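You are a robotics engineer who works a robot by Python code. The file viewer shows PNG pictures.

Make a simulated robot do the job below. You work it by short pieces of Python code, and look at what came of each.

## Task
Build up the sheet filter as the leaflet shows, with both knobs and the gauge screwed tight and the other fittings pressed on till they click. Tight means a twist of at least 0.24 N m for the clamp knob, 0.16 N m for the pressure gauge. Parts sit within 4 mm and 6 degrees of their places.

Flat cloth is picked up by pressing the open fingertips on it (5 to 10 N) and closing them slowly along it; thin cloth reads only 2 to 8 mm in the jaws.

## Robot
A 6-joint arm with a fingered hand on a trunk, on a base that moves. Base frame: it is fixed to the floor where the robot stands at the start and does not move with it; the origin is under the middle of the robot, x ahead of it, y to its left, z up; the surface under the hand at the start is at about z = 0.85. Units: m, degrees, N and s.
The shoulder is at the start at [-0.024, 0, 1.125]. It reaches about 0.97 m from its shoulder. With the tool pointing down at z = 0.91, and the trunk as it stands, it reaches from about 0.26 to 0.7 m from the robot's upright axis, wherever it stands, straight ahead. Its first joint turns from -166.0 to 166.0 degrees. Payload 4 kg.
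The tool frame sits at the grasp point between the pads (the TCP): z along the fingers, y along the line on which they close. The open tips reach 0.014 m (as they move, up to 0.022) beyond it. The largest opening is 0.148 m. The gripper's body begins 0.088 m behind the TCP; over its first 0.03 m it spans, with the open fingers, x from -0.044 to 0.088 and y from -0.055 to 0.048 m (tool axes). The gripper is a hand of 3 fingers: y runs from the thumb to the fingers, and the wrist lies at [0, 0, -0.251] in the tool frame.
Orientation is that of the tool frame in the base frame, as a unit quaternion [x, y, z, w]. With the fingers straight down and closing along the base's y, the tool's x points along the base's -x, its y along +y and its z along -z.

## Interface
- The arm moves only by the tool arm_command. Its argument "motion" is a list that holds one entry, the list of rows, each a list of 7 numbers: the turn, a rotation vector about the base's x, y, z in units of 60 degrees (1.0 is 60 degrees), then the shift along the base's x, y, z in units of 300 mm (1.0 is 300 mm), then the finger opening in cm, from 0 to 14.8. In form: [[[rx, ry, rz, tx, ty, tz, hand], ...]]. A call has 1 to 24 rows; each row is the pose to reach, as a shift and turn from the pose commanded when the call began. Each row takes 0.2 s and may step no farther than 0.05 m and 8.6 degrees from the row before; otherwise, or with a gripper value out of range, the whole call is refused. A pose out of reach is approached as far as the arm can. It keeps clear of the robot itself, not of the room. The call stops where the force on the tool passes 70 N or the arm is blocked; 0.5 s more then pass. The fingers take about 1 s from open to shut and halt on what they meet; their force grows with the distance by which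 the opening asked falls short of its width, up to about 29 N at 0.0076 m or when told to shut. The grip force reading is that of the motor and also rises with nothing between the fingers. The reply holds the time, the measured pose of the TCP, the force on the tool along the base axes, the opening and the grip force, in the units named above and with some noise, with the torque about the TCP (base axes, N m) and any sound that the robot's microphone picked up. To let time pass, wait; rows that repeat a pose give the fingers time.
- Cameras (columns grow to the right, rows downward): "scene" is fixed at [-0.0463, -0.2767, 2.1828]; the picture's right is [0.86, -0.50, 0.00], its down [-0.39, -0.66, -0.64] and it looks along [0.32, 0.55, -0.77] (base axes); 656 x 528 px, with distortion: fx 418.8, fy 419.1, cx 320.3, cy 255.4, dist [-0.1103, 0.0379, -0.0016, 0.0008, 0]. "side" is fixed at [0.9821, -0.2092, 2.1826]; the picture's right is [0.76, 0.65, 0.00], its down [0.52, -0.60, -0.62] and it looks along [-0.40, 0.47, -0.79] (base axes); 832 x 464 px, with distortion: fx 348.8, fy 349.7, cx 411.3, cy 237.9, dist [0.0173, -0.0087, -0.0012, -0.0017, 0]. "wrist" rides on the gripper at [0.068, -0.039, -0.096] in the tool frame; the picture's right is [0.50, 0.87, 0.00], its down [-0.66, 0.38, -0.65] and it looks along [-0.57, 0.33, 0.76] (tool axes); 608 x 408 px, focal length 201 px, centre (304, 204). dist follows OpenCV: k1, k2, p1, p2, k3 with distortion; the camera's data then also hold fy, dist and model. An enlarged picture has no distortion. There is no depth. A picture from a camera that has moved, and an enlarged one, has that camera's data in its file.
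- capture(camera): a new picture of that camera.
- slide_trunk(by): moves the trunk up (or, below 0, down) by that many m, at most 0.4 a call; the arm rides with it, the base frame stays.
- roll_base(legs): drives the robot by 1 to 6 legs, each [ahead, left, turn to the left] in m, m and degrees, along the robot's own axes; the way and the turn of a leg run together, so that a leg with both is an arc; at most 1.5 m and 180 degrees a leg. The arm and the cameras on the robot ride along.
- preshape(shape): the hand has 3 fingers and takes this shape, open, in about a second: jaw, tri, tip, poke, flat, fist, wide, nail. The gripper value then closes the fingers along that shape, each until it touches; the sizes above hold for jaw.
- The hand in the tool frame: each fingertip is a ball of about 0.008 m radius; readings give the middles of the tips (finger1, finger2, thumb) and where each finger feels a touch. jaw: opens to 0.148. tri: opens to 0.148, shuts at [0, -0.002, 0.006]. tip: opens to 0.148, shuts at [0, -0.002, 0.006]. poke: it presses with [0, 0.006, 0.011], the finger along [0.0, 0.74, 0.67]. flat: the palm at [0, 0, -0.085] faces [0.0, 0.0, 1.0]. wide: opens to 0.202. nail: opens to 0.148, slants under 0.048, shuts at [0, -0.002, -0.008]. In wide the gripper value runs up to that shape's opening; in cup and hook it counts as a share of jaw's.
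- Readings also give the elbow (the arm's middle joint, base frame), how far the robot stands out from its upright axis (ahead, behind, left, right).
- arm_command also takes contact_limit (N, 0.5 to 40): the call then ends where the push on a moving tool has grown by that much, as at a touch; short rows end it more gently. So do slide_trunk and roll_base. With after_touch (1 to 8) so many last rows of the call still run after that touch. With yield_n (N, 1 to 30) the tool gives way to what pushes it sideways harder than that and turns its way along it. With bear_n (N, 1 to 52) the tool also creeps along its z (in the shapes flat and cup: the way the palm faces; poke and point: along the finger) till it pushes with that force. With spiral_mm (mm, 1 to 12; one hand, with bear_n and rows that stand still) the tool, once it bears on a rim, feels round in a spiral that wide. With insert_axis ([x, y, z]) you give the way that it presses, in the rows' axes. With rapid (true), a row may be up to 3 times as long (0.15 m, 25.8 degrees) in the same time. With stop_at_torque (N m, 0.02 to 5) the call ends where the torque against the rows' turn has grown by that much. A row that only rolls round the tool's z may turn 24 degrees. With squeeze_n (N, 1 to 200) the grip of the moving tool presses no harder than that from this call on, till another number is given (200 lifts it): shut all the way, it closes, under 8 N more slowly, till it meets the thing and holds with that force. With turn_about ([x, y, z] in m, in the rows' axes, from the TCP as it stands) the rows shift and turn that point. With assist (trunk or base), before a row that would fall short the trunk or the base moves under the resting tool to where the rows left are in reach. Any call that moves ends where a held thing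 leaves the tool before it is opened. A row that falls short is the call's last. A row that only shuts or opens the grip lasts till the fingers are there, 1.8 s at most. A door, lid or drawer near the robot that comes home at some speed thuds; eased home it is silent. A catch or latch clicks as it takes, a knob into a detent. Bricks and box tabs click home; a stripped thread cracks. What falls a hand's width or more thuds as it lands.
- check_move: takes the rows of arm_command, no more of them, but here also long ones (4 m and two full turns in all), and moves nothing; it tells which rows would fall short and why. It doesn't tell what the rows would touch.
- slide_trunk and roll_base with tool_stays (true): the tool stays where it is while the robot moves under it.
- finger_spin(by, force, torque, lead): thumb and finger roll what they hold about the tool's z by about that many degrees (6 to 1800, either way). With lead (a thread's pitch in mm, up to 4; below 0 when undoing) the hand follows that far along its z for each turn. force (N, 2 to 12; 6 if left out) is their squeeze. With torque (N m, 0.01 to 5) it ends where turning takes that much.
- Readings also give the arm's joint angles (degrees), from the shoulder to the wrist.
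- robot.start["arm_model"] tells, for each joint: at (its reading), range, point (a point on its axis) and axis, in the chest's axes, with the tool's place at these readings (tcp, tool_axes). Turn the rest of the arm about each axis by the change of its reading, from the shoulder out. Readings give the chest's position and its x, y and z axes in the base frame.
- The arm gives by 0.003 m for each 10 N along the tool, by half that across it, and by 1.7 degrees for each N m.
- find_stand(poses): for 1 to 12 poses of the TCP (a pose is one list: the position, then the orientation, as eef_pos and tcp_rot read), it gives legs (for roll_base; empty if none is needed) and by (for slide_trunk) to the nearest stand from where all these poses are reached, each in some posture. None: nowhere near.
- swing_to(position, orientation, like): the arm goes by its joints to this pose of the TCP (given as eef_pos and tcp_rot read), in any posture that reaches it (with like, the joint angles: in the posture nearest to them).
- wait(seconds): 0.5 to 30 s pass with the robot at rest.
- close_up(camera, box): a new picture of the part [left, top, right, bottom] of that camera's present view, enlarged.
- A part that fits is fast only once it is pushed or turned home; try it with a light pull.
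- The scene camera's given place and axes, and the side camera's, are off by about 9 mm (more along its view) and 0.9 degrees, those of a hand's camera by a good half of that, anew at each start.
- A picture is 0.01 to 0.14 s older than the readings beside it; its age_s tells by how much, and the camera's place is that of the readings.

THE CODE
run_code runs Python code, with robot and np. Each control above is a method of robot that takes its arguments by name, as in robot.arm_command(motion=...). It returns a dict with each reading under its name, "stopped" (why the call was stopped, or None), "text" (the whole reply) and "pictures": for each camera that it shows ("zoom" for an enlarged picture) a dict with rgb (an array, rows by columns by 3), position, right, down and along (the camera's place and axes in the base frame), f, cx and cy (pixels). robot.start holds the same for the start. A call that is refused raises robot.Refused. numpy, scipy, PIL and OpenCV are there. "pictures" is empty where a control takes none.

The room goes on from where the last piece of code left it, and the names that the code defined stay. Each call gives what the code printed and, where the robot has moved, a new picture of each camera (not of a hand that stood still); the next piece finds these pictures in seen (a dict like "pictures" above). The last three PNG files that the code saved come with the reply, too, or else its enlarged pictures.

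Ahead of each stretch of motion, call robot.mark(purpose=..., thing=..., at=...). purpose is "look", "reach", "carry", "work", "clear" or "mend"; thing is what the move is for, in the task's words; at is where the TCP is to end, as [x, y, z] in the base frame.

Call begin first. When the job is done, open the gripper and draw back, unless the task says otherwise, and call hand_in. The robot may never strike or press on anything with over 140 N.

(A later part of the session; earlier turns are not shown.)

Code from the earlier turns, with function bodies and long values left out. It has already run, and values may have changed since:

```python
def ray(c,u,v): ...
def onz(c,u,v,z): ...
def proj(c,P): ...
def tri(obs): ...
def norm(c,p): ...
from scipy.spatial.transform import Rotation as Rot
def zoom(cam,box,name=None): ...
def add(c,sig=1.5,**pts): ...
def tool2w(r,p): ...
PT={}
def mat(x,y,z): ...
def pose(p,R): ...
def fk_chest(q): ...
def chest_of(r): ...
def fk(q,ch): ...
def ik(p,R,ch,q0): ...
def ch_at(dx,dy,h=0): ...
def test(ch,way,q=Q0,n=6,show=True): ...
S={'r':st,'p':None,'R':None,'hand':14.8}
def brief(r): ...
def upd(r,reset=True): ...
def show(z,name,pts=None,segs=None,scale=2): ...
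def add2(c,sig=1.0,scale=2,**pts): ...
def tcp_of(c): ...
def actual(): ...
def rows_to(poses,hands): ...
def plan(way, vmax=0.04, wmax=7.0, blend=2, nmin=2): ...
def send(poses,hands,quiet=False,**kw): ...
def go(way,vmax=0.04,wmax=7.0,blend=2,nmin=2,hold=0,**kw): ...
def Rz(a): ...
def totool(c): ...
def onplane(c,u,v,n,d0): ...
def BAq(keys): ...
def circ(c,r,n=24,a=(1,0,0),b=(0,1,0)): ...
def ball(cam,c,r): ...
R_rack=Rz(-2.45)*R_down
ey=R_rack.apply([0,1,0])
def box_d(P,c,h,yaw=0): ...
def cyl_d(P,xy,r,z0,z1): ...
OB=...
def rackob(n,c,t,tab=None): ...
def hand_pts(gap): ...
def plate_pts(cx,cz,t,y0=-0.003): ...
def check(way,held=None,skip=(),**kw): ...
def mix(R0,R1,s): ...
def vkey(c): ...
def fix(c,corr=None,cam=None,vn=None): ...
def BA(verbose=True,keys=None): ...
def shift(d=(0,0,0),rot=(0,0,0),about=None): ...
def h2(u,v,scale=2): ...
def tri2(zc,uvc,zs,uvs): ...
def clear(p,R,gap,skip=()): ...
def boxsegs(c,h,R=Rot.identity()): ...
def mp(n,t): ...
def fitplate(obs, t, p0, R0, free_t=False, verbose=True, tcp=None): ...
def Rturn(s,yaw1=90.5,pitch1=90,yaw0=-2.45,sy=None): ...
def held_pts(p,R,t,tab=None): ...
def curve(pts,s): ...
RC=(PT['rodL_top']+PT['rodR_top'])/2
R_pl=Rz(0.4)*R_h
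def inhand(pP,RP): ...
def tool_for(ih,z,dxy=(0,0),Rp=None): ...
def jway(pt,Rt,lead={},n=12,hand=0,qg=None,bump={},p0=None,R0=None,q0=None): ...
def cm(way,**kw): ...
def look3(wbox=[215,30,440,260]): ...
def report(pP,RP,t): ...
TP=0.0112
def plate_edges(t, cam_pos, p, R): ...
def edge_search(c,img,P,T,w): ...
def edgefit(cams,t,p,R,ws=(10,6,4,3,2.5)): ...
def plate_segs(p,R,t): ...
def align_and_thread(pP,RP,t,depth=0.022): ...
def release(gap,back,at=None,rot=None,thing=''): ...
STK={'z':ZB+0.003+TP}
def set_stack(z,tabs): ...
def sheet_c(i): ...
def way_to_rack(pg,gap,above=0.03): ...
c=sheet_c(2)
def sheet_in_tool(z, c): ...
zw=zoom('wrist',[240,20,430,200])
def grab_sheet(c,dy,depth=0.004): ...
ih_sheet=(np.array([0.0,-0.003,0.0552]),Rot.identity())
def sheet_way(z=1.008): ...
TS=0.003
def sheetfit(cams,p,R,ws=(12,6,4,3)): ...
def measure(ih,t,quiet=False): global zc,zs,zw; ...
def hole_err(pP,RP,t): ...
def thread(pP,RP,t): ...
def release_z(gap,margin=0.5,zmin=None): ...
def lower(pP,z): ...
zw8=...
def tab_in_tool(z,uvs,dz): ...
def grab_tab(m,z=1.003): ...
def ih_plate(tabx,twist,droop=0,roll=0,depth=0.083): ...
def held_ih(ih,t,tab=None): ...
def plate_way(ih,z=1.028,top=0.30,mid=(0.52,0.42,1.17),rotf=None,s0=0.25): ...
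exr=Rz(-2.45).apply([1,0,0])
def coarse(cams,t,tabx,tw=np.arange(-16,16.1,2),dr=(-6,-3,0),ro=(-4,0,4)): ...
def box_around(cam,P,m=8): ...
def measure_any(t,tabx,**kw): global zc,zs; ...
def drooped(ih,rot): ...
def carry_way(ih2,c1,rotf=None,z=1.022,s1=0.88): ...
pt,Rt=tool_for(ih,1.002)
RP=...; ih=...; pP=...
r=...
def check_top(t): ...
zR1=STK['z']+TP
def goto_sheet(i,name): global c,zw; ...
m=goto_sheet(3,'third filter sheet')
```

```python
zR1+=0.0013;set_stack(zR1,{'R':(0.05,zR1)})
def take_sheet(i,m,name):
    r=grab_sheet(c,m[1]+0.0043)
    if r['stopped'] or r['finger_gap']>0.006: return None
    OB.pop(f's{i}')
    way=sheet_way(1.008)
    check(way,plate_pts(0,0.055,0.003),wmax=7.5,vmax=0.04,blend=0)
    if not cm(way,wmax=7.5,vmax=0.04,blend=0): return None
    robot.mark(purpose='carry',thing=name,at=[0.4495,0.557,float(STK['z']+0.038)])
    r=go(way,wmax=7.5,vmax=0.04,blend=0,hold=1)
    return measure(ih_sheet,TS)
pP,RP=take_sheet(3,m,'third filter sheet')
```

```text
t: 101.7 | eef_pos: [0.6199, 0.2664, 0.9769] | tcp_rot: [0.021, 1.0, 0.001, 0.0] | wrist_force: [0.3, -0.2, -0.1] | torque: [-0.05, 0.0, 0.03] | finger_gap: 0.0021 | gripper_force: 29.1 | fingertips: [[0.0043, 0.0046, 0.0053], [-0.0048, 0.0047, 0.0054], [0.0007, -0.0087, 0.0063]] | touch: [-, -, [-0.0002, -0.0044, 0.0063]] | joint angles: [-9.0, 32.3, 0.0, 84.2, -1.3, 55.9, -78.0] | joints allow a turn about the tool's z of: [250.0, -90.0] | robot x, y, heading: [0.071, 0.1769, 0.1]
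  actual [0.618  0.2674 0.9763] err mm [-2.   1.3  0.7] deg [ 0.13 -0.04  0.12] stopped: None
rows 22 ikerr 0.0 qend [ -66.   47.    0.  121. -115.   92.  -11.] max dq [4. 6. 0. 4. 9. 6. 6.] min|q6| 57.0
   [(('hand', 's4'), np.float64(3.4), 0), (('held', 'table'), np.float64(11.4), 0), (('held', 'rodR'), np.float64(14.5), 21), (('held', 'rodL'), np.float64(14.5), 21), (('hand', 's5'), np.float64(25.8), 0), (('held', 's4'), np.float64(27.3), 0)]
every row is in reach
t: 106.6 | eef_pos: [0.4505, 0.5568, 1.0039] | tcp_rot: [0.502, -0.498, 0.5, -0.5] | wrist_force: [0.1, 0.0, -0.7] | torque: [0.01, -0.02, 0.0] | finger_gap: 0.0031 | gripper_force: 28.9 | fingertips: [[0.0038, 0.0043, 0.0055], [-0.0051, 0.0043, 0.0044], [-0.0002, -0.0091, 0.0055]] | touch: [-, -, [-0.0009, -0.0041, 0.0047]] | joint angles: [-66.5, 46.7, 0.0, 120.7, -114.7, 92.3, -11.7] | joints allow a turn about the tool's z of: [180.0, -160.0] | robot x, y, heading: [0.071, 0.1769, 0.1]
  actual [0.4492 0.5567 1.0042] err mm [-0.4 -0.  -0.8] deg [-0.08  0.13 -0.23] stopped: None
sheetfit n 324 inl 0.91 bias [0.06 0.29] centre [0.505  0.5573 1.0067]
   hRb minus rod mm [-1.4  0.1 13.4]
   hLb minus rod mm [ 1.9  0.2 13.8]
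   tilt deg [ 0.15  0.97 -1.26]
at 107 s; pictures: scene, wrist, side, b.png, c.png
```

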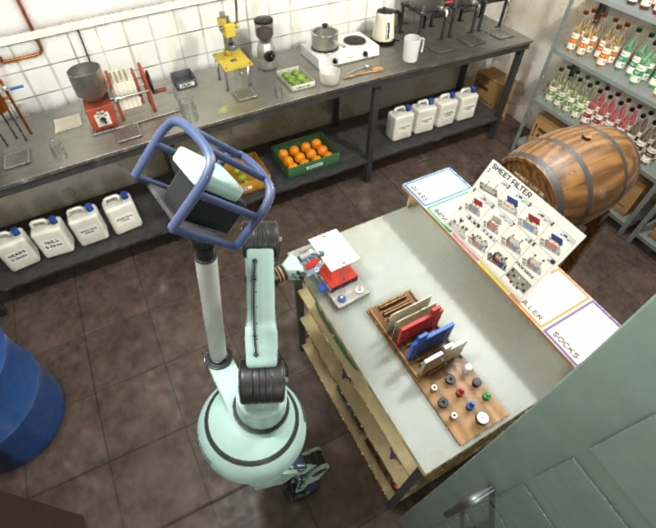

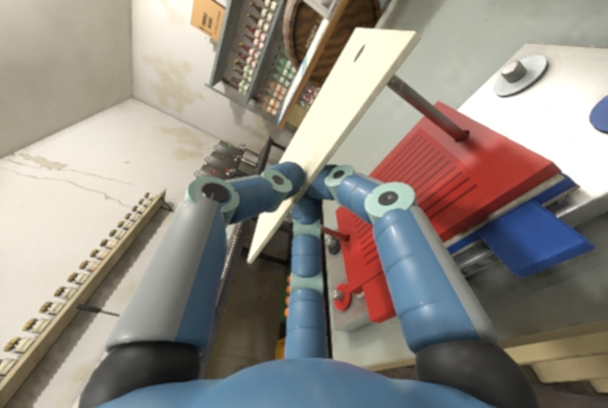

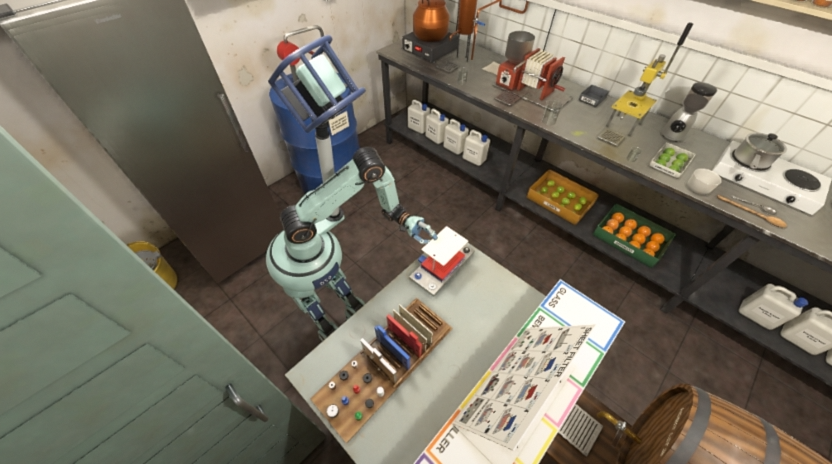

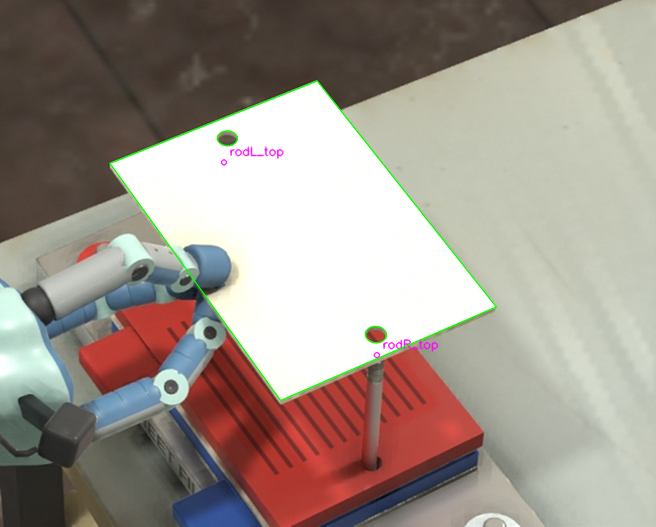

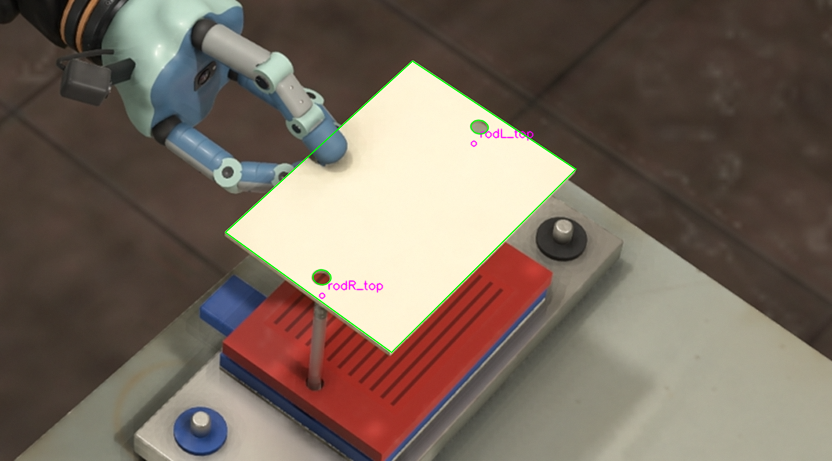

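```python
def threaded(pP,RP,t): return hole_err(pP,RP,t)<0.0016 and all((pP+RP.apply(mp(n,t)))[2]<0.988 for n in('hRb','hLb')) and not S['r']['stopped']
def finish_sheet(pP,RP,name):
    pP,RP,ih=thread(pP,RP,TS)
    if not threaded(pP,RP,TS): print('not threaded');return
    z=release_z(1.8,-0.5);print('release',z)
    r=lower(pP,z)
    if not r['stopped']:
        r=release(1.8,0.035,thing=name)
    zoom('scene',[295,235,375,305],'a.png')
finish_sheet(pP,RP,'third filter sheet')
check_top(TS)
```

```text
sheetfit n 324 inl 0.93 bias [0.03 0.24] centre [0.5044 0.5585 0.999 ]
   hRb minus rod mm [-0.   1.3  5.7]
   hLb minus rod mm [-0.7  1.4  6. ]
   tilt deg [ 0.08 -0.08  0.29]
t: 109.0 | eef_pos: [0.4504, 0.5556, 0.98] | tcp_rot: [-0.503, 0.489, -0.499, 0.509] | wrist_force: [0.3, -0.9, -0.3] | torque: [0.0, 0.02, 0.01] | finger_gap: 0.0031 | gripper_force: 28.8 | fingertips: [[0.0038, 0.0043, 0.0055], [-0.0051, 0.0043, 0.0044], [-0.0002, -0.0091, 0.0055]] | touch: [-, -, [-0.0003, -0.004, 0.0044]] | joint angles: [-65.7, 50.9, 0.0, 119.8, -116.5, 94.4, -8.7] | joints allow a turn about the tool's z of: [180.0, -160.0] | robot x, y, heading: [0.071, 0.1769, 0.1]
  actual [0.4495 0.5552 0.9803] err mm [-0.3  0.7  0.3] deg [ 0.13 -0.06 -0.17] stopped: None
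sheetfit n 308 inl 0.81 bias [0.01 0.29] centre [0.5054 0.557  0.9839]
   hRb minus rod mm [ 0.3 -0.2 -9.4]
   hLb minus rod mm [ 1.  -0.1 -9. ]
   tilt deg [ 0.09 -0.1  -0.25]
release 0.9410000000000054
t: 111.1 | eef_pos: [0.4491, 0.5556, 0.9418] | tcp_rot: [-0.503, 0.489, -0.499, 0.509] | wrist_force: [0.1, -0.3, -1.0] | torque: [-0.02, 0.0, -0.01] | finger_gap: 0.0031 | gripper_force: 28.9 | fingertips: [[0.0038, 0.0043, 0.0055], [-0.0051, 0.0043, 0.0044], [-0.0002, -0.0091, 0.0055]] | touch: [-, -, [0.0006, -0.0043, 0.0048]] | joint angles: [-65.1, 56.8, 0.0, 116.9, -116.8, 95.8, -6.0] | joints allow a turn about the tool's z of: [170.0, -160.0] | robot x, y, heading: [0.071, 0.1769, 0.1]
  actual [0.447  0.5546 0.9412] err mm [-2.3  0.   0.2] deg [ 0.02 -0.08 -0.08] stopped: None
every row is in reach
t: 114.0 | eef_pos: [0.4153, 0.554, 0.9458] | tcp_rot: [-0.503, 0.489, -0.499, 0.509] | wrist_force: [-0.3, -0.6, -0.6] | torque: [-0.03, -0.02, 0.0] | finger_gap: 0.0193 | gripper_force: 0.2 | fingertips: [[0.0151, 0.0093, 0.006], [-0.0147, 0.0091, 0.0064], [-0.0003, -0.017, 0.0056]] | joint angles: [-69.6, 56.6, 0.0, 119.5, -112.2, 97.1, -4.0] | joints allow a turn about the tool's z of: [170.0, -160.0] | robot x, y, heading: [0.071, 0.1769, 0.1]
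  actual [0.4139 0.5534 0.9443] err mm [-0.4 -1.2 -0.7] deg [ 0.08  0.01 -0.15] stopped: None
sheetfit n 263 inl 0.95 bias [-0.   0.3] centre [0.5041 0.5569 0.9062]
off mm [-0.7 -0.3  0.2] tilt [-0.07  0.05 -0.03]
at 114 s; pictures: scene, wrist, side, b.png, c.png, a.png
```

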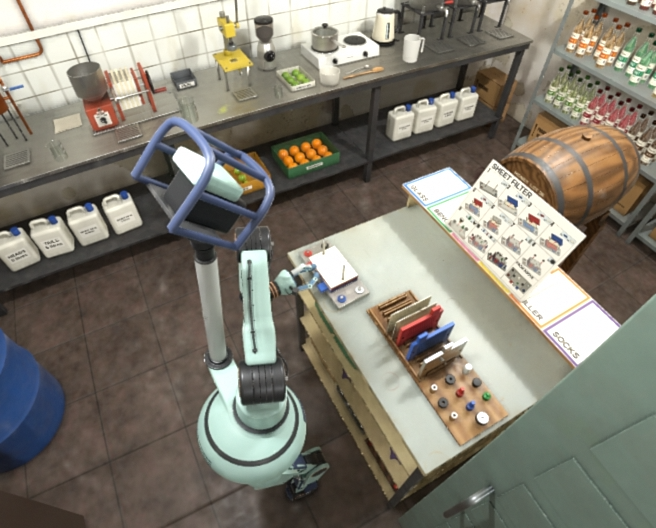

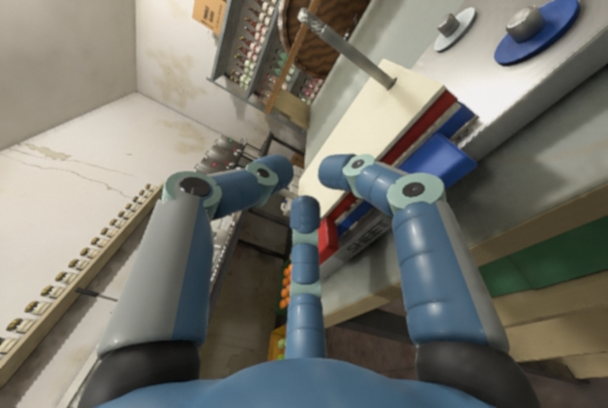

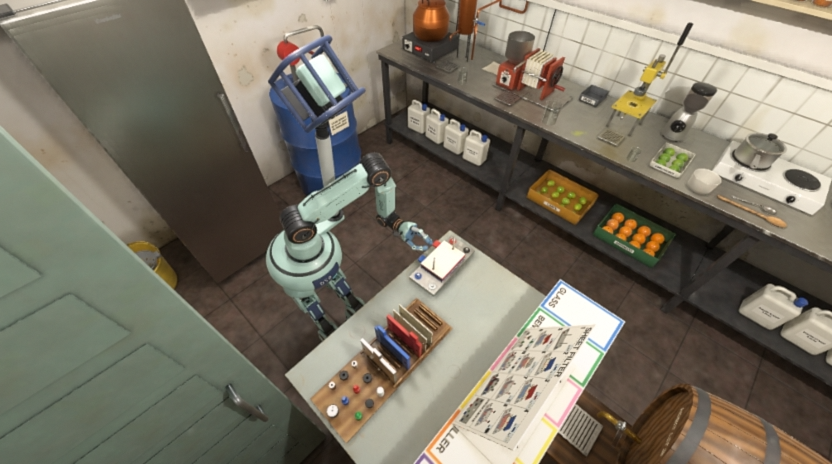

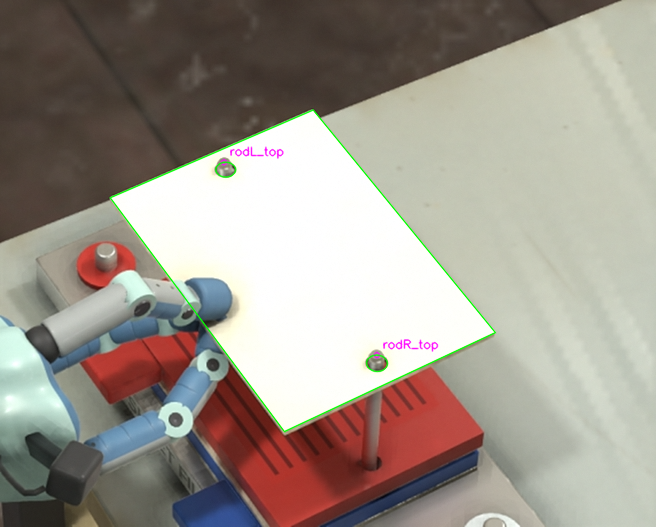

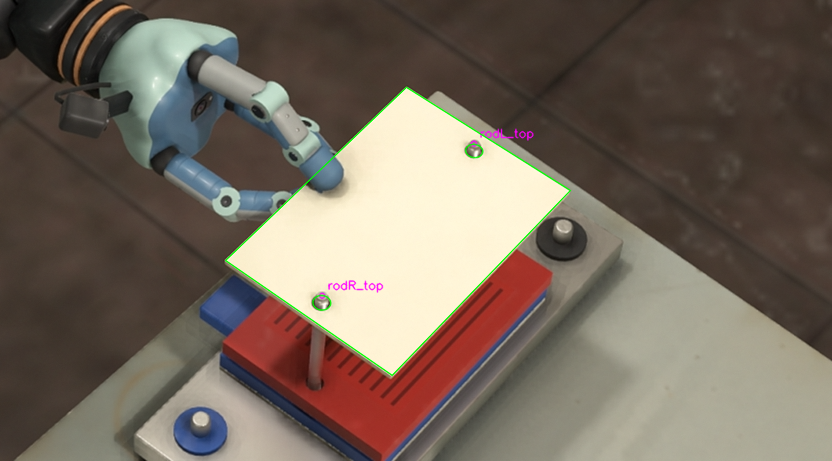

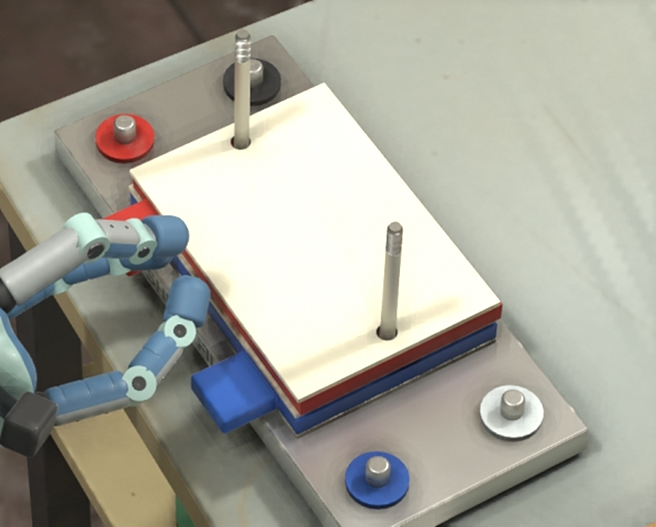

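```python
set_stack(zR1+TS,{})
def goto_tab(k,name):
    global zw8
    tab=PT[k].copy()
    way=way_to_rack(tab+ey*0.0047,2.7,0.028)
    check(way,wmax=7.5,vmax=0.04,blend=0)
    if cm(way,wmax=7.5,vmax=0.04,blend=0):
        robot.mark(purpose='reach',thing=name,at=[float(tab[0]),float(tab[1]+0.005),1.003])
        r=go(way,wmax=7.5,vmax=0.04,blend=0,hold=1)
        zw8=zoom('wrist',[220,90,400,230]);show(zw8,'a.png',None,boxsegs(tab-[0,0,.016],[.017,.0055,.016],Rz(-2.5)))
goto_tab('b1t','second blue plate')
```

```text
rows 19 ikerr 0.0 qend [  7.  20.   0.  95.   1.  58. -96.] max dq [ 8.  6.  0.  6. 12.  5. 12.] min|q6| 43.0
   [(('hand', 'b1t'), np.float64(14.8), 18), (('hand', 'tabR'), np.float64(22.9), 0), (('hand', 'stack'), np.float64(34.5), 0), (('hand', 'tabB'), np.float64(36.0), 0), (('hand', 'b1'), np.float64(45.8), 18), (('hand', 'et'), np.float64(47.9), 18)]
every row is in reach
t: 118.3 | eef_pos: [0.5638, 0.116, 1.0398] | tcp_rot: [0.019, 1.0, 0.002, 0.0] | wrist_force: [0.6, -0.2, -0.1] | torque: [-0.01, -0.01, -0.03] | finger_gap: 0.0267 | gripper_force: 0.1 | fingertips: [[0.0179, 0.0111, 0.0056], [-0.0181, 0.0108, 0.006], [-0.0008, -0.021, 0.0063]] | joint angles: [7.5, 19.6, 0.0, 94.9, 1.5, 58.1, -96.0] | joints allow a turn about the tool's z of: [260.0, -70.0] | robot x, y, heading: [0.071, 0.1769, 0.1]
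  actual [0.5616 0.1153 1.0404] err mm [-2.5 -0.1  1.3] deg [0.29 0.12 0.22] stopped: None
at 118 s; pictures: scene, wrist, side, a.png
```

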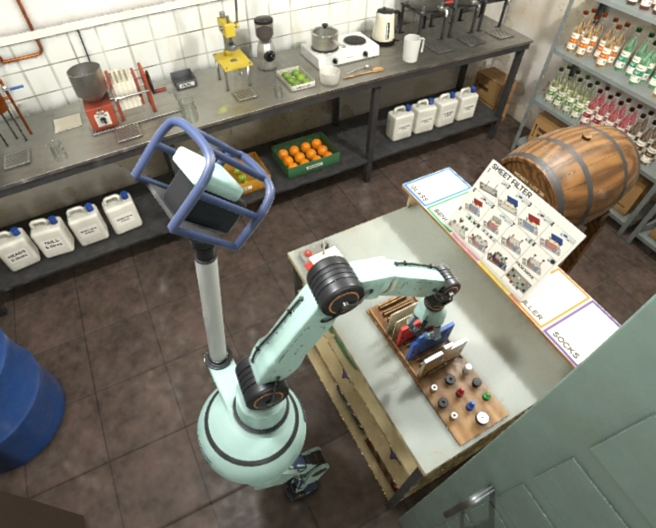

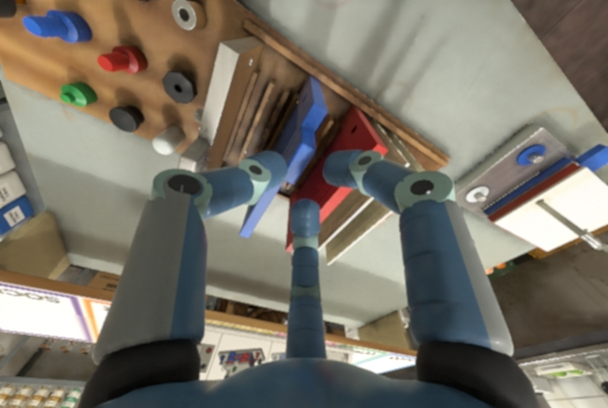

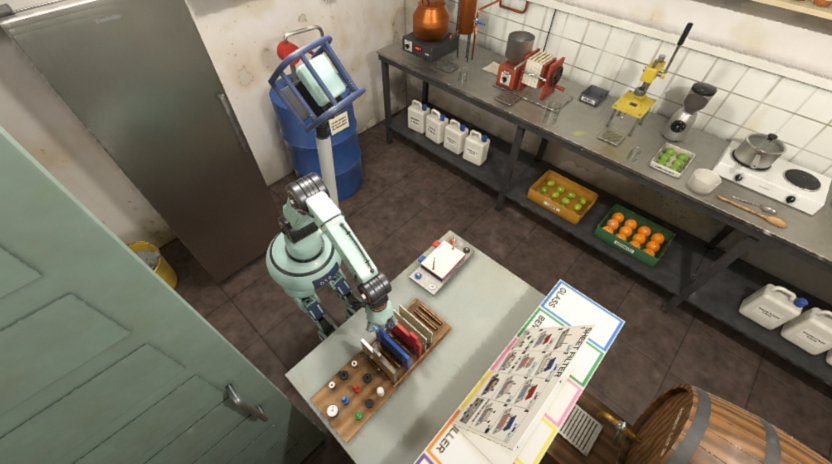

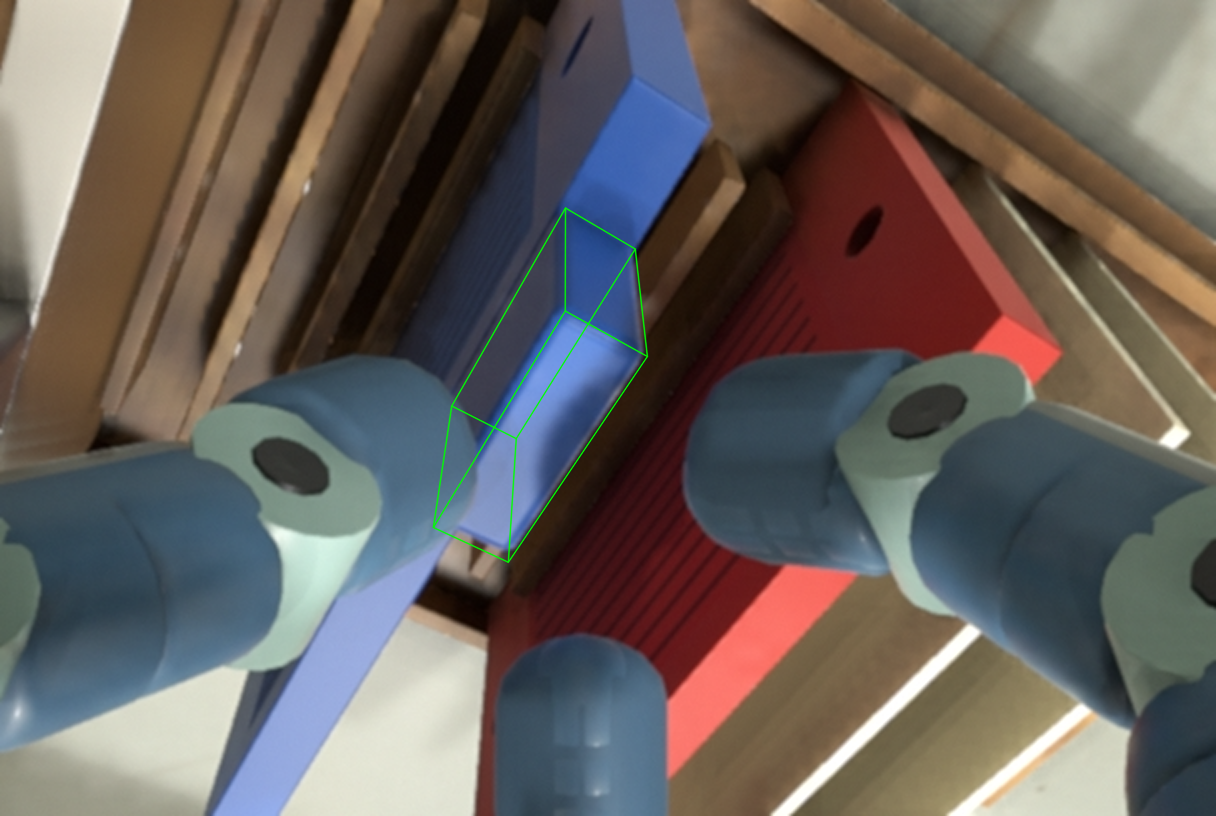

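```python
m=tab_in_tool(zw8,[(565,305),(649,352),(511,553),(443,521)],0.028)
r=grab_tab(m)
if not r['stopped'] and 0.012<r['finger_gap']<0.02:
    for k in('b1','b1t'): OB.pop(k)
    robot.mark(purpose='carry',thing='second blue plate',at=[0.423,0.504,0.912])
    p=S['p'].copy()
    way=[(p+[0,0,0.04],R_rack,0),(p-exr*0.02+[0,0,0.175],R_rack,0)]
    if cm(way,vmax=0.027):
        r=go(way,vmax=0.027)
        pP,RP,ih=measure_any(TP,0.05,tw=np.arange(0,16,2))
```

```text
[[ 15.5 -10.6  28. ]
 [ 15.5   0.5  28. ]
 [-17.3   0.1  28. ]
 [-17.3  -9.8  28. ]] [-0.9 -5.  28. ]
t: 121.7 | eef_pos: [0.5658, 0.1171, 1.0021] | tcp_rot: [0.019, 1.0, 0.001, 0.0] | wrist_force: [0.4, 0.2, -0.3] | mean force: [-0.21, -0.12, 0.06] | torque: [-0.04, 0.05, 0.03] | finger_gap: 0.0137 | gripper_force: 28.5 | fingertips: [[0.0028, 0.0046, 0.0042], [-0.0069, 0.005, 0.0034], [-0.0001, -0.0169, 0.0052]] | touch: [[0.0014, 0.002, 0.0041], -, [0.0008, -0.0125, 0.0047]] | joint angles: [7.2, 22.4, 0.0, 97.0, 1.4, 53.0, -95.8] | joints allow a turn about the tool's z of: [260.0, -70.0] | robot x, y, heading: [0.071, 0.1769, 0.1]
  actual [0.5638 0.1166 1.0031] err mm [-1.2  1.   0.1] deg [ 0.24 -0.02  0.22] stopped: None
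every row is in reach
t: 123.9 | eef_pos: [0.5444, 0.1187, 1.1797] | tcp_rot: [0.019, 1.0, 0.001, 0.0] | wrist_force: [0.2, -0.2, -1.7] | torque: [0.03, 0.07, 0.0] | finger_gap: 0.0143 | gripper_force: 28.8 | fingertips: [[0.0028, 0.0046, 0.0042], [-0.0069, 0.005, 0.0034], [-0.0001, -0.0169, 0.0052]] | touch: [-, -, [-0.0005, -0.0115, 0.0054]] | joint angles: [7.6, 10.7, 0.0, 84.6, 1.2, 77.3, -95.6] | joints allow a turn about the tool's z of: [260.0, -70.0] | robot x, y, heading: [0.071, 0.1769, 0.1]
  actual [0.5435 0.118  1.1783] err mm [-1.5  1.5  0.3] deg [0.22 0.08 0.21] stopped: None
coarse 11.50155879644023 (np.int64(8), 0, 0, 0.082)
edgefit n 405 inl 0.78 centre [0.5848 0.1098 1.0921]
in hand [-40.1  -4.9  85.9] [-0.6  6.3  1.3]
at 124 s; pictures: scene, wrist, side, b.png, c.png
```

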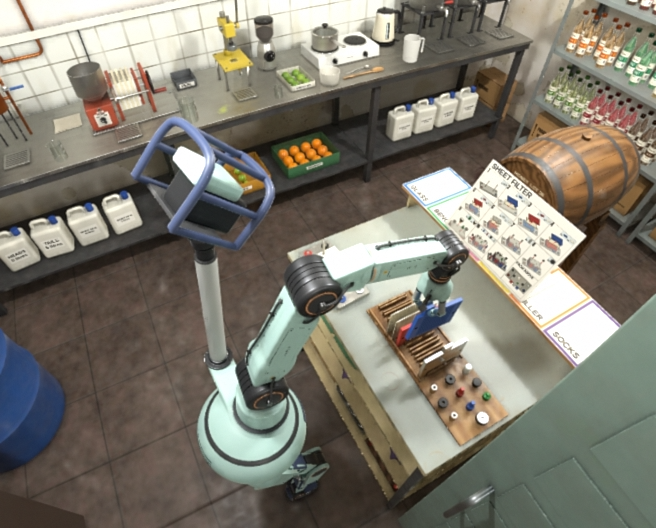

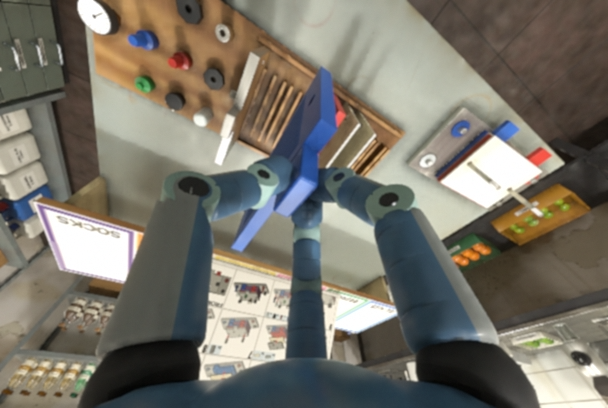

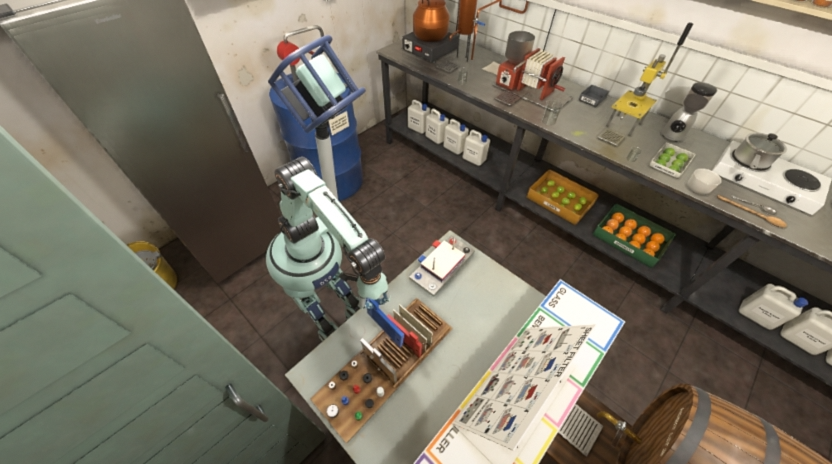

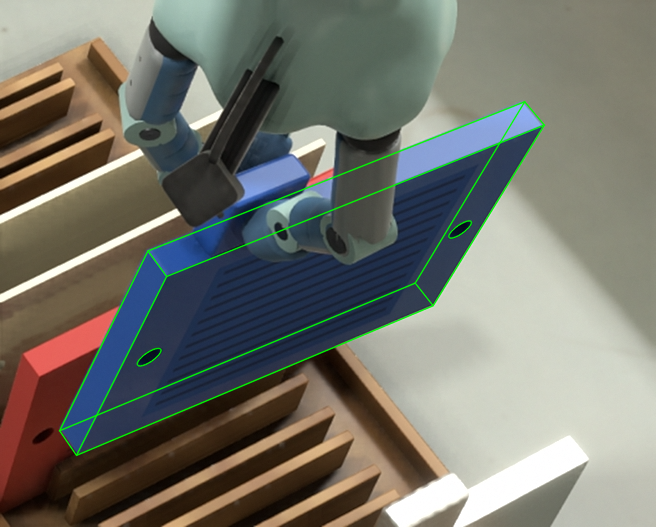

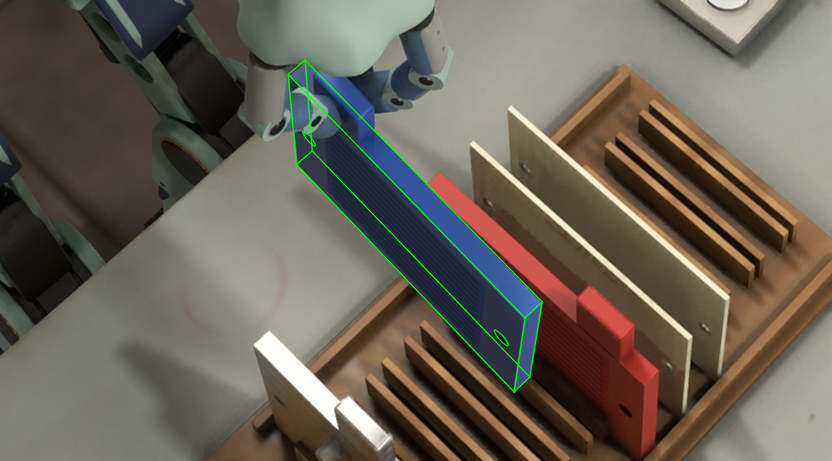

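```python
ih2=drooped(ih,[-4.3,3.0,-5.0])
pt,Rt=tool_for(ih2,1.026)
def rotf(a): return Rturn(a)*mix(Rot.identity(),Rturn(1).inv()*Rt,a**2)
p=S['p'].copy()
for c1,c2,s1 in (([0.53,0.16,1.24],[0.52,0.42,1.12],0.9),([0.56,0.16,1.23],[0.53,0.40,1.10],0.85)):
    ctrl=[p,c1,c2,pt]
    way=[(curve(ctrl,s),rotf(min(1,s/s1)),0) for s in np.linspace(0,1,21)[1:]]
    check(way,held_ih(ih,TP,0.05),wmax=6.8,vmax=0.035,blend=0);check(way,held_ih(drooped(ih2,[-2,3,-4]),TP,0.05),wmax=6.8,vmax=0.035,blend=0)
    if cm(way,wmax=6.8,vmax=0.035,blend=0): break
```

```text
rows 24 ikerr 0.0 qend [ -63.   45.    0.  136. -126.  103.    3.] max dq [5. 6. 0. 4. 8. 8. 8.] min|q6| 62.0
   [(('held', 'rodR'), np.float64(30.1), 23), (('held', 'r1t'), np.float64(38.4), 5), (('held', 'rodL'), np.float64(43.8), 23), (('held', 'et'), np.float64(57.2), 0), (('hand', 'rodR'), np.float64(60.7), 21), (('held', 'r1'), np.float64(68.0), 0)]
rows 24 ikerr 0.0 qend [ -63.   45.    0.  136. -126.  103.    3.] max dq [5. 6. 0. 4. 8. 8. 8.] min|q6| 62.0
   [(('held', 'r1t'), np.float64(14.6), 4), (('held', 'rodL'), np.float64(17.5), 23), (('held', 'rodR'), np.float64(27.5), 23), (('held', 'r1'), np.float64(37.0), 0), (('held', 's5'), np.float64(50.2), 6), (('held', 's4'), np.float64(52.4), 8)]
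every row is in reach
at 124 s; pictures: scene, wrist, side
```

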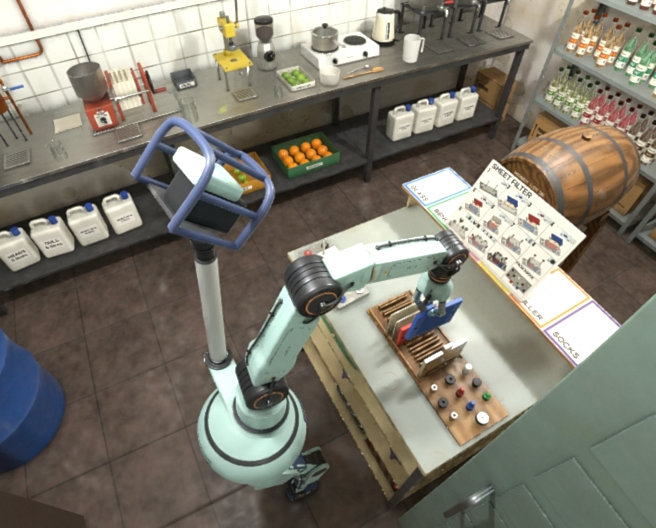

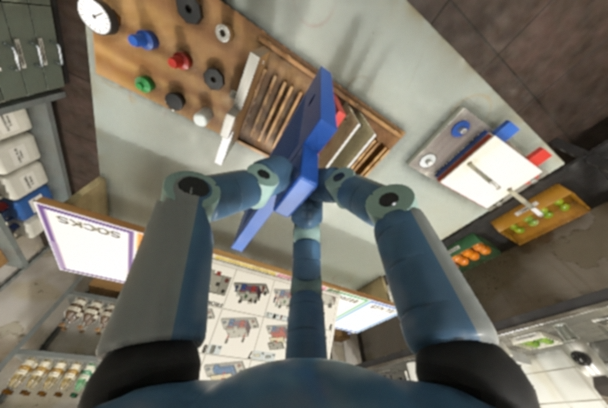

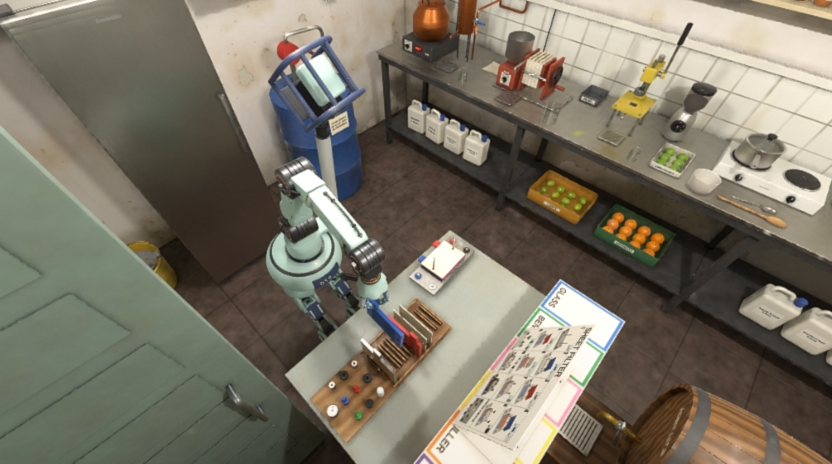

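```python
r=go(way,wmax=6.8,vmax=0.035,blend=0)
pP,RP,ih=measure_any(TP,0.05,tw=np.arange(3,15,1.5),dr=(-7,-5,-3),ro=(-12,-9,-6,-4,-2,0));report(pP,RP,TP)
```

```text
t: 129.1 | eef_pos: [0.426, 0.5086, 1.0203] | tcp_rot: [-0.504, 0.454, -0.458, 0.574] | wrist_force: [-0.2, -0.9, -2.1] | torque: [-0.1, 0.17, -0.02] | finger_gap: 0.0142 | gripper_force: 28.9 | fingertips: [[0.0028, 0.0046, 0.0042], [-0.006, 0.0059, 0.0033], [-0.0001, -0.0169, 0.0052]] | touch: [-, -, [0.0004, -0.0118, 0.0046]] | joint angles: [-63.6, 44.8, 0.0, 136.1, -125.8, 102.6, 3.0] | joints allow a turn about the tool's z of: [170.0, -170.0] | robot x, y, heading: [0.071, 0.1769, 0.1]
  actual [0.4248 0.5086 1.0202] err mm [ 0.2  1.1 -0.6] deg [-0.01  0.36 -0.23] stopped: None
coarse 17.926599243280958 (np.float64(12.0), -3, -4, 0.082)
edgefit n 436 inl 0.97 centre [0.508  0.5574 1.0272]
in hand [-35.1   3.5  90.7] [-5.1 11.2 -2.9]
   hRb minus rod mm [ 0.9  0.4 28.7]
   hLb minus rod mm [ 5.4  0.4 31.4]
   tilt deg [ 1.05  0.68 -1.75]
at 129 s; pictures: scene, wrist, side, b.png, c.png
```

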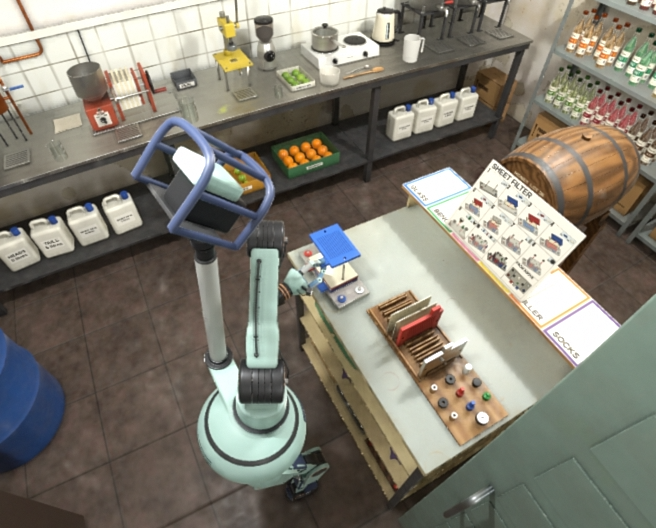

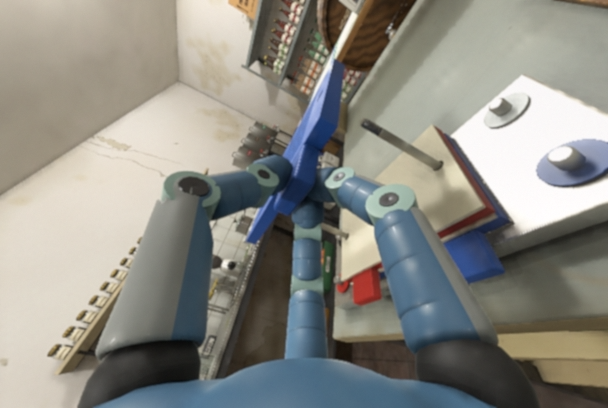

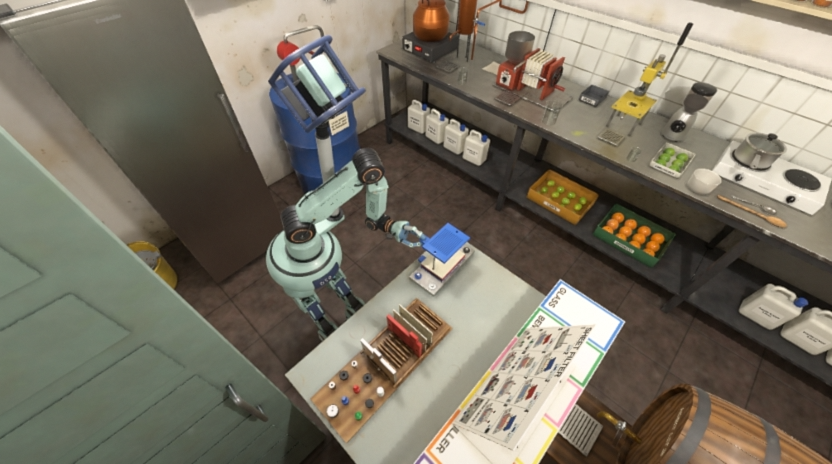

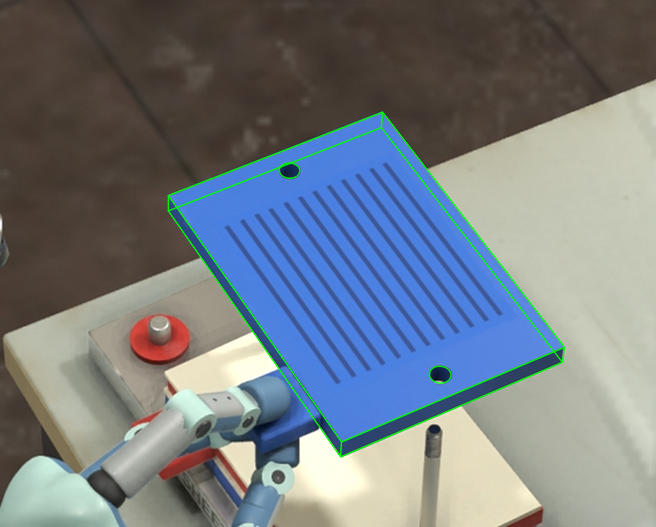

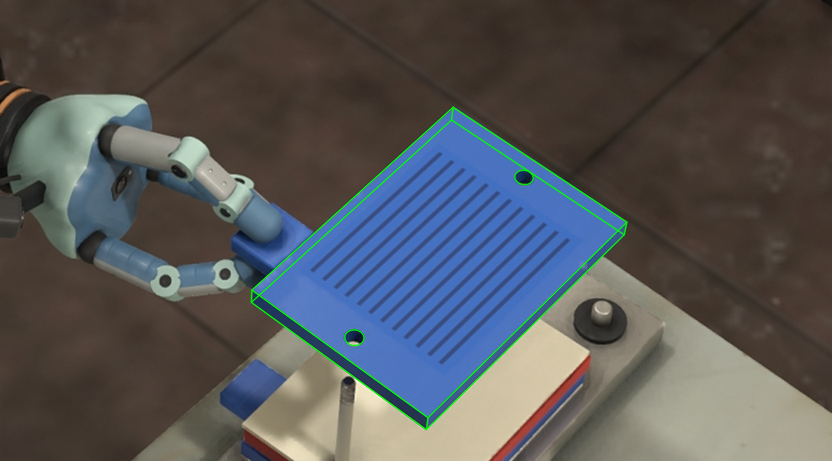

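```python
def finish_plate(pP,RP,name,t=None,rot=None):
    t=t or TP
    pt,Rt=tool_for(inhand(pP,RP),1.002)
    if not cm([(pt,Rt,0),(pt-[0,0,0.08],Rt,0)]): return
    pP,RP,ih=thread(pP,RP,t)
    if not threaded(pP,RP,t): print('not threaded');return
    zs_=tool_for(ih,STK['z']+t/2)[0][2]
    z=max(release_z(2.7,0.0),zs_+0.001);print('release',z,'seat',zs_)
    r=lower(pP,z)
    if not r['stopped']:
        r=release(2.7,0.04,thing=name,rot=mix(S['R'],R_pl,rot) if rot else None)
    zoom('scene',[295,235,375,305],'a.png')
    check_top(t)
finish_plate(pP,RP,'second blue plate',rot=0.3)
```

```text
every row is in reach
edgefit n 436 inl 0.96 centre [0.5052 0.5563 1.003 ]
   hRb minus rod mm [-0.2 -0.8  5.5]
   hLb minus rod mm [ 1.  -0.8  6.2]
   tilt deg [ 0.22  0.03 -0.46]
t: 132.4 | eef_pos: [0.4232, 0.506, 0.9722] | tcp_rot: [-0.515, 0.434, -0.458, 0.581] | wrist_force: [-0.7, 0.1, -1.5] | torque: [-0.09, 0.13, -0.04] | finger_gap: 0.0142 | gripper_force: 29.3 | fingertips: [[0.0028, 0.0046, 0.0042], [-0.006, 0.0059, 0.0033], [-0.0001, -0.0169, 0.0052]] | touch: [-, -, [0.0002, -0.0121, 0.0052]] | joint angles: [-61.3, 53.9, 0.0, 134.0, -128.9, 107.8, 6.7] | joints allow a turn about the tool's z of: [160.0, -170.0] | robot x, y, heading: [0.071, 0.1769, 0.1]
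  actual [0.4228 0.5057 0.9725] err mm [-0.4  0.7  0.3] deg [-0.04  0.03 -0.29] stopped: None
edgefit n 430 inl 0.91 centre [0.5045 0.5561 0.981 ]
   hRb minus rod mm [ -0.2  -1.1 -16.1]
   hLb minus rod mm [ -0.3  -1.  -16.3]
   tilt deg [-0.12 -0.19  0.04]
release 0.9095000000000089 seat 0.9053573150500175
t: 135.5 | eef_pos: [0.4218, 0.506, 0.9097] | tcp_rot: [-0.515, 0.434, -0.458, 0.581] | wrist_force: [0.3, 0.1, -1.6] | torque: [-0.05, 0.14, 0.01] | finger_gap: 0.0142 | gripper_force: 28.7 | fingertips: [[0.0028, 0.0046, 0.0042], [-0.006, 0.0059, 0.0033], [-0.0001, -0.0169, 0.0052]] | touch: [[0.0151, 0.0206, -0.0085], [-0.02, 0.0213, -0.0075], [-0.0001, -0.012, 0.0046]] | joint angles: [-60.1, 64.6, 0.0, 127.4, -129.1, 110.6, 10.0] | joints allow a turn about the tool's z of: [160.0, -180.0] | robot x, y, heading: [0.071, 0.1769, 0.1]
  actual [0.4218 0.506  0.9096] err mm [-1.5  0.2  0.1] deg [-0.12  0.01 -0.35] stopped: None
every row is in reach
t: 138.2 | eef_pos: [0.383, 0.5056, 0.9131] | tcp_rot: [-0.512, 0.454, -0.469, 0.559] | wrist_force: [0.2, -0.2, 0.6] | torque: [-0.01, 0.05, 0.02] | finger_gap: 0.0287 | gripper_force: 0.0 | fingertips: [[0.0173, 0.0111, 0.0062], [-0.0186, 0.0113, 0.0059], [-0.001, -0.0221, 0.0047]] | joint angles: [-68.4, 63.9, 0.0, 129.0, -117.3, 107.4, 12.0] | joints allow a turn about the tool's z of: [160.0, -180.0] | robot x, y, heading: [0.071, 0.1769, 0.1]
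  actual [0.3827 0.5058 0.9131] err mm [-0.6  0.1 -0.4] deg [-0.08  0.02 -0.06] stopped: None
edgefit n 418 inl 0.95 centre [0.505  0.5587 0.9139]
off mm [0.3 1.6 0.8] tilt [-0.02  0.35 -0.89]
at 138 s; pictures: scene, wrist, side, b.png, c.png, a.png
```

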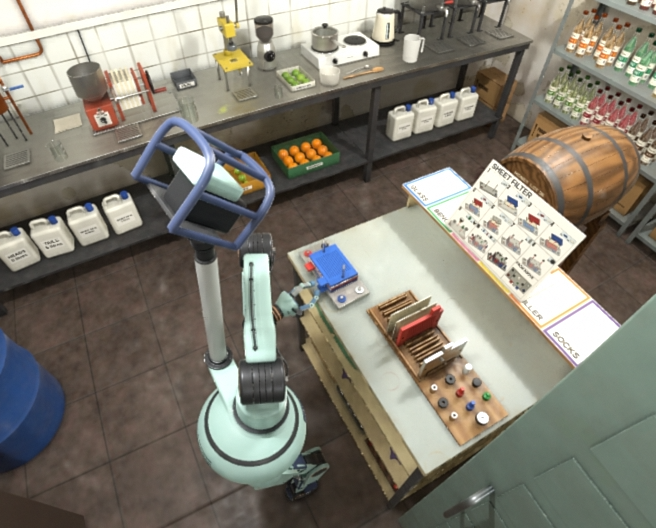

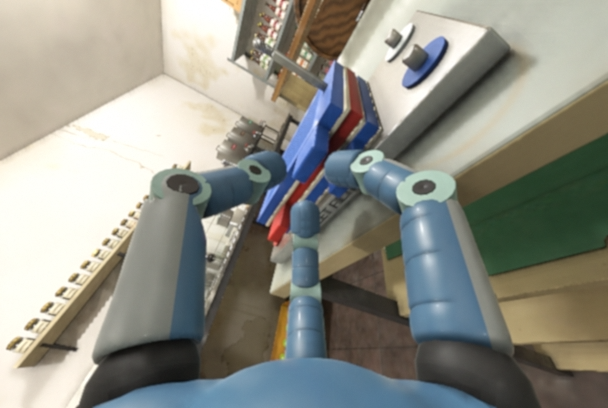

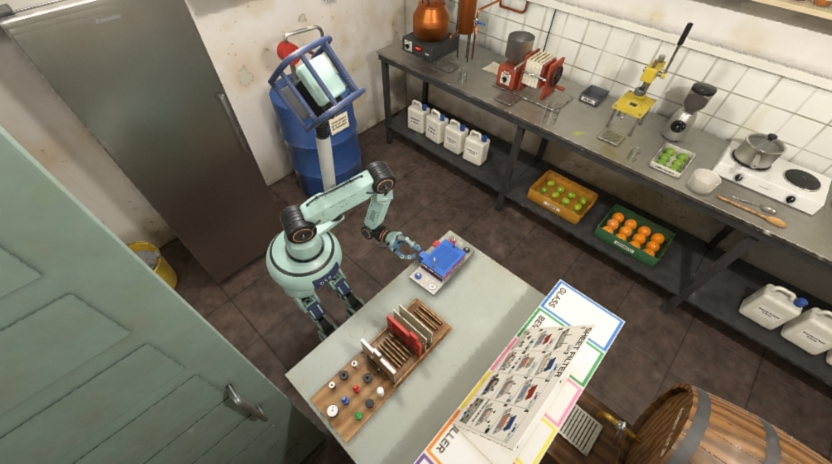

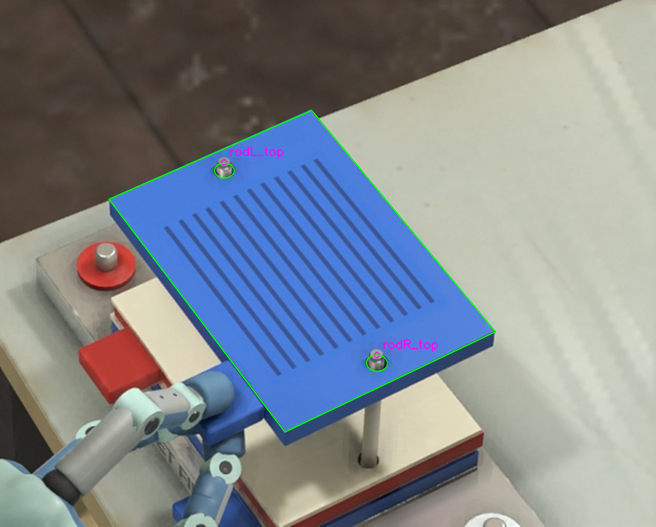

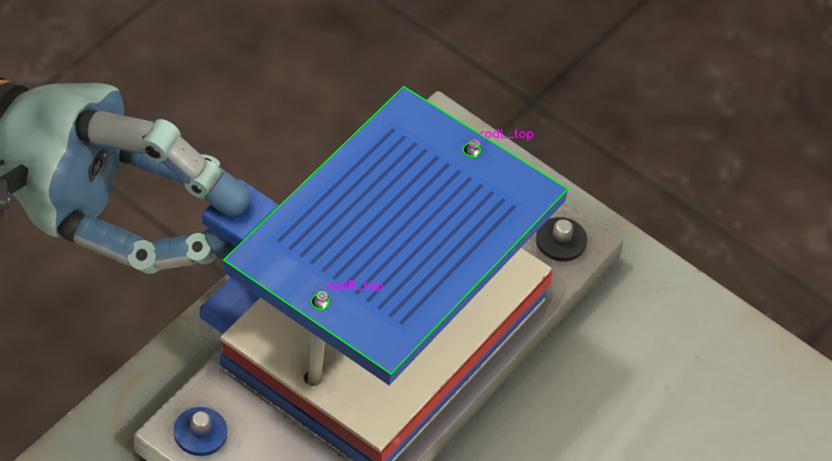

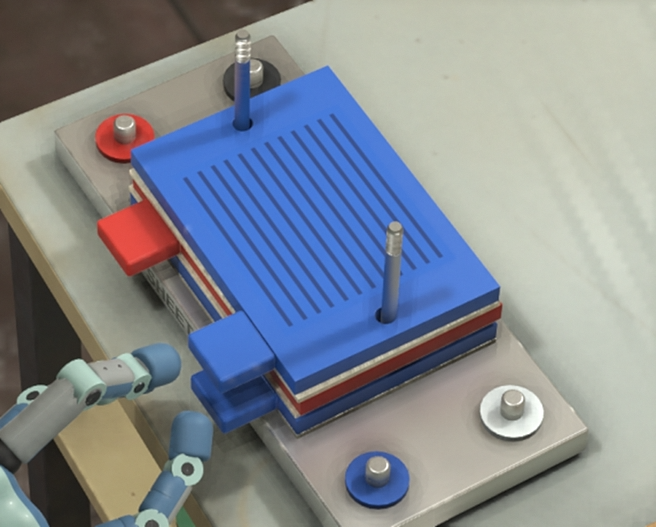

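```python
zB2=STK['z']+TP+0.0008;set_stack(zB2,{'B':(-0.05,zB2)})
m=goto_sheet(4,'fourth filter sheet')
```

```text
rows 20 ikerr 0.0 qend [ -6.  30.   0.  84.  -1.  58. -81.] max dq [ 6.  7.  0.  6. 11.  7. 10.] min|q6| 44.0
   [(('hand', 's4'), np.float64(6.7), 19), (('hand', 's5'), np.float64(10.8), 19), (('hand', 'tabB'), np.float64(12.0), 0), (('hand', 'r1t'), np.float64(27.7), 19), (('hand', 'r1'), np.float64(28.9), 19), (('hand', 'table'), np.float64(42.8), 0)]
every row is in reach
offset -0.0004999999999999883 in tool [-0.001  -0.0047  0.0192] None
at 143 s; pictures: scene, wrist, side, a.png
```

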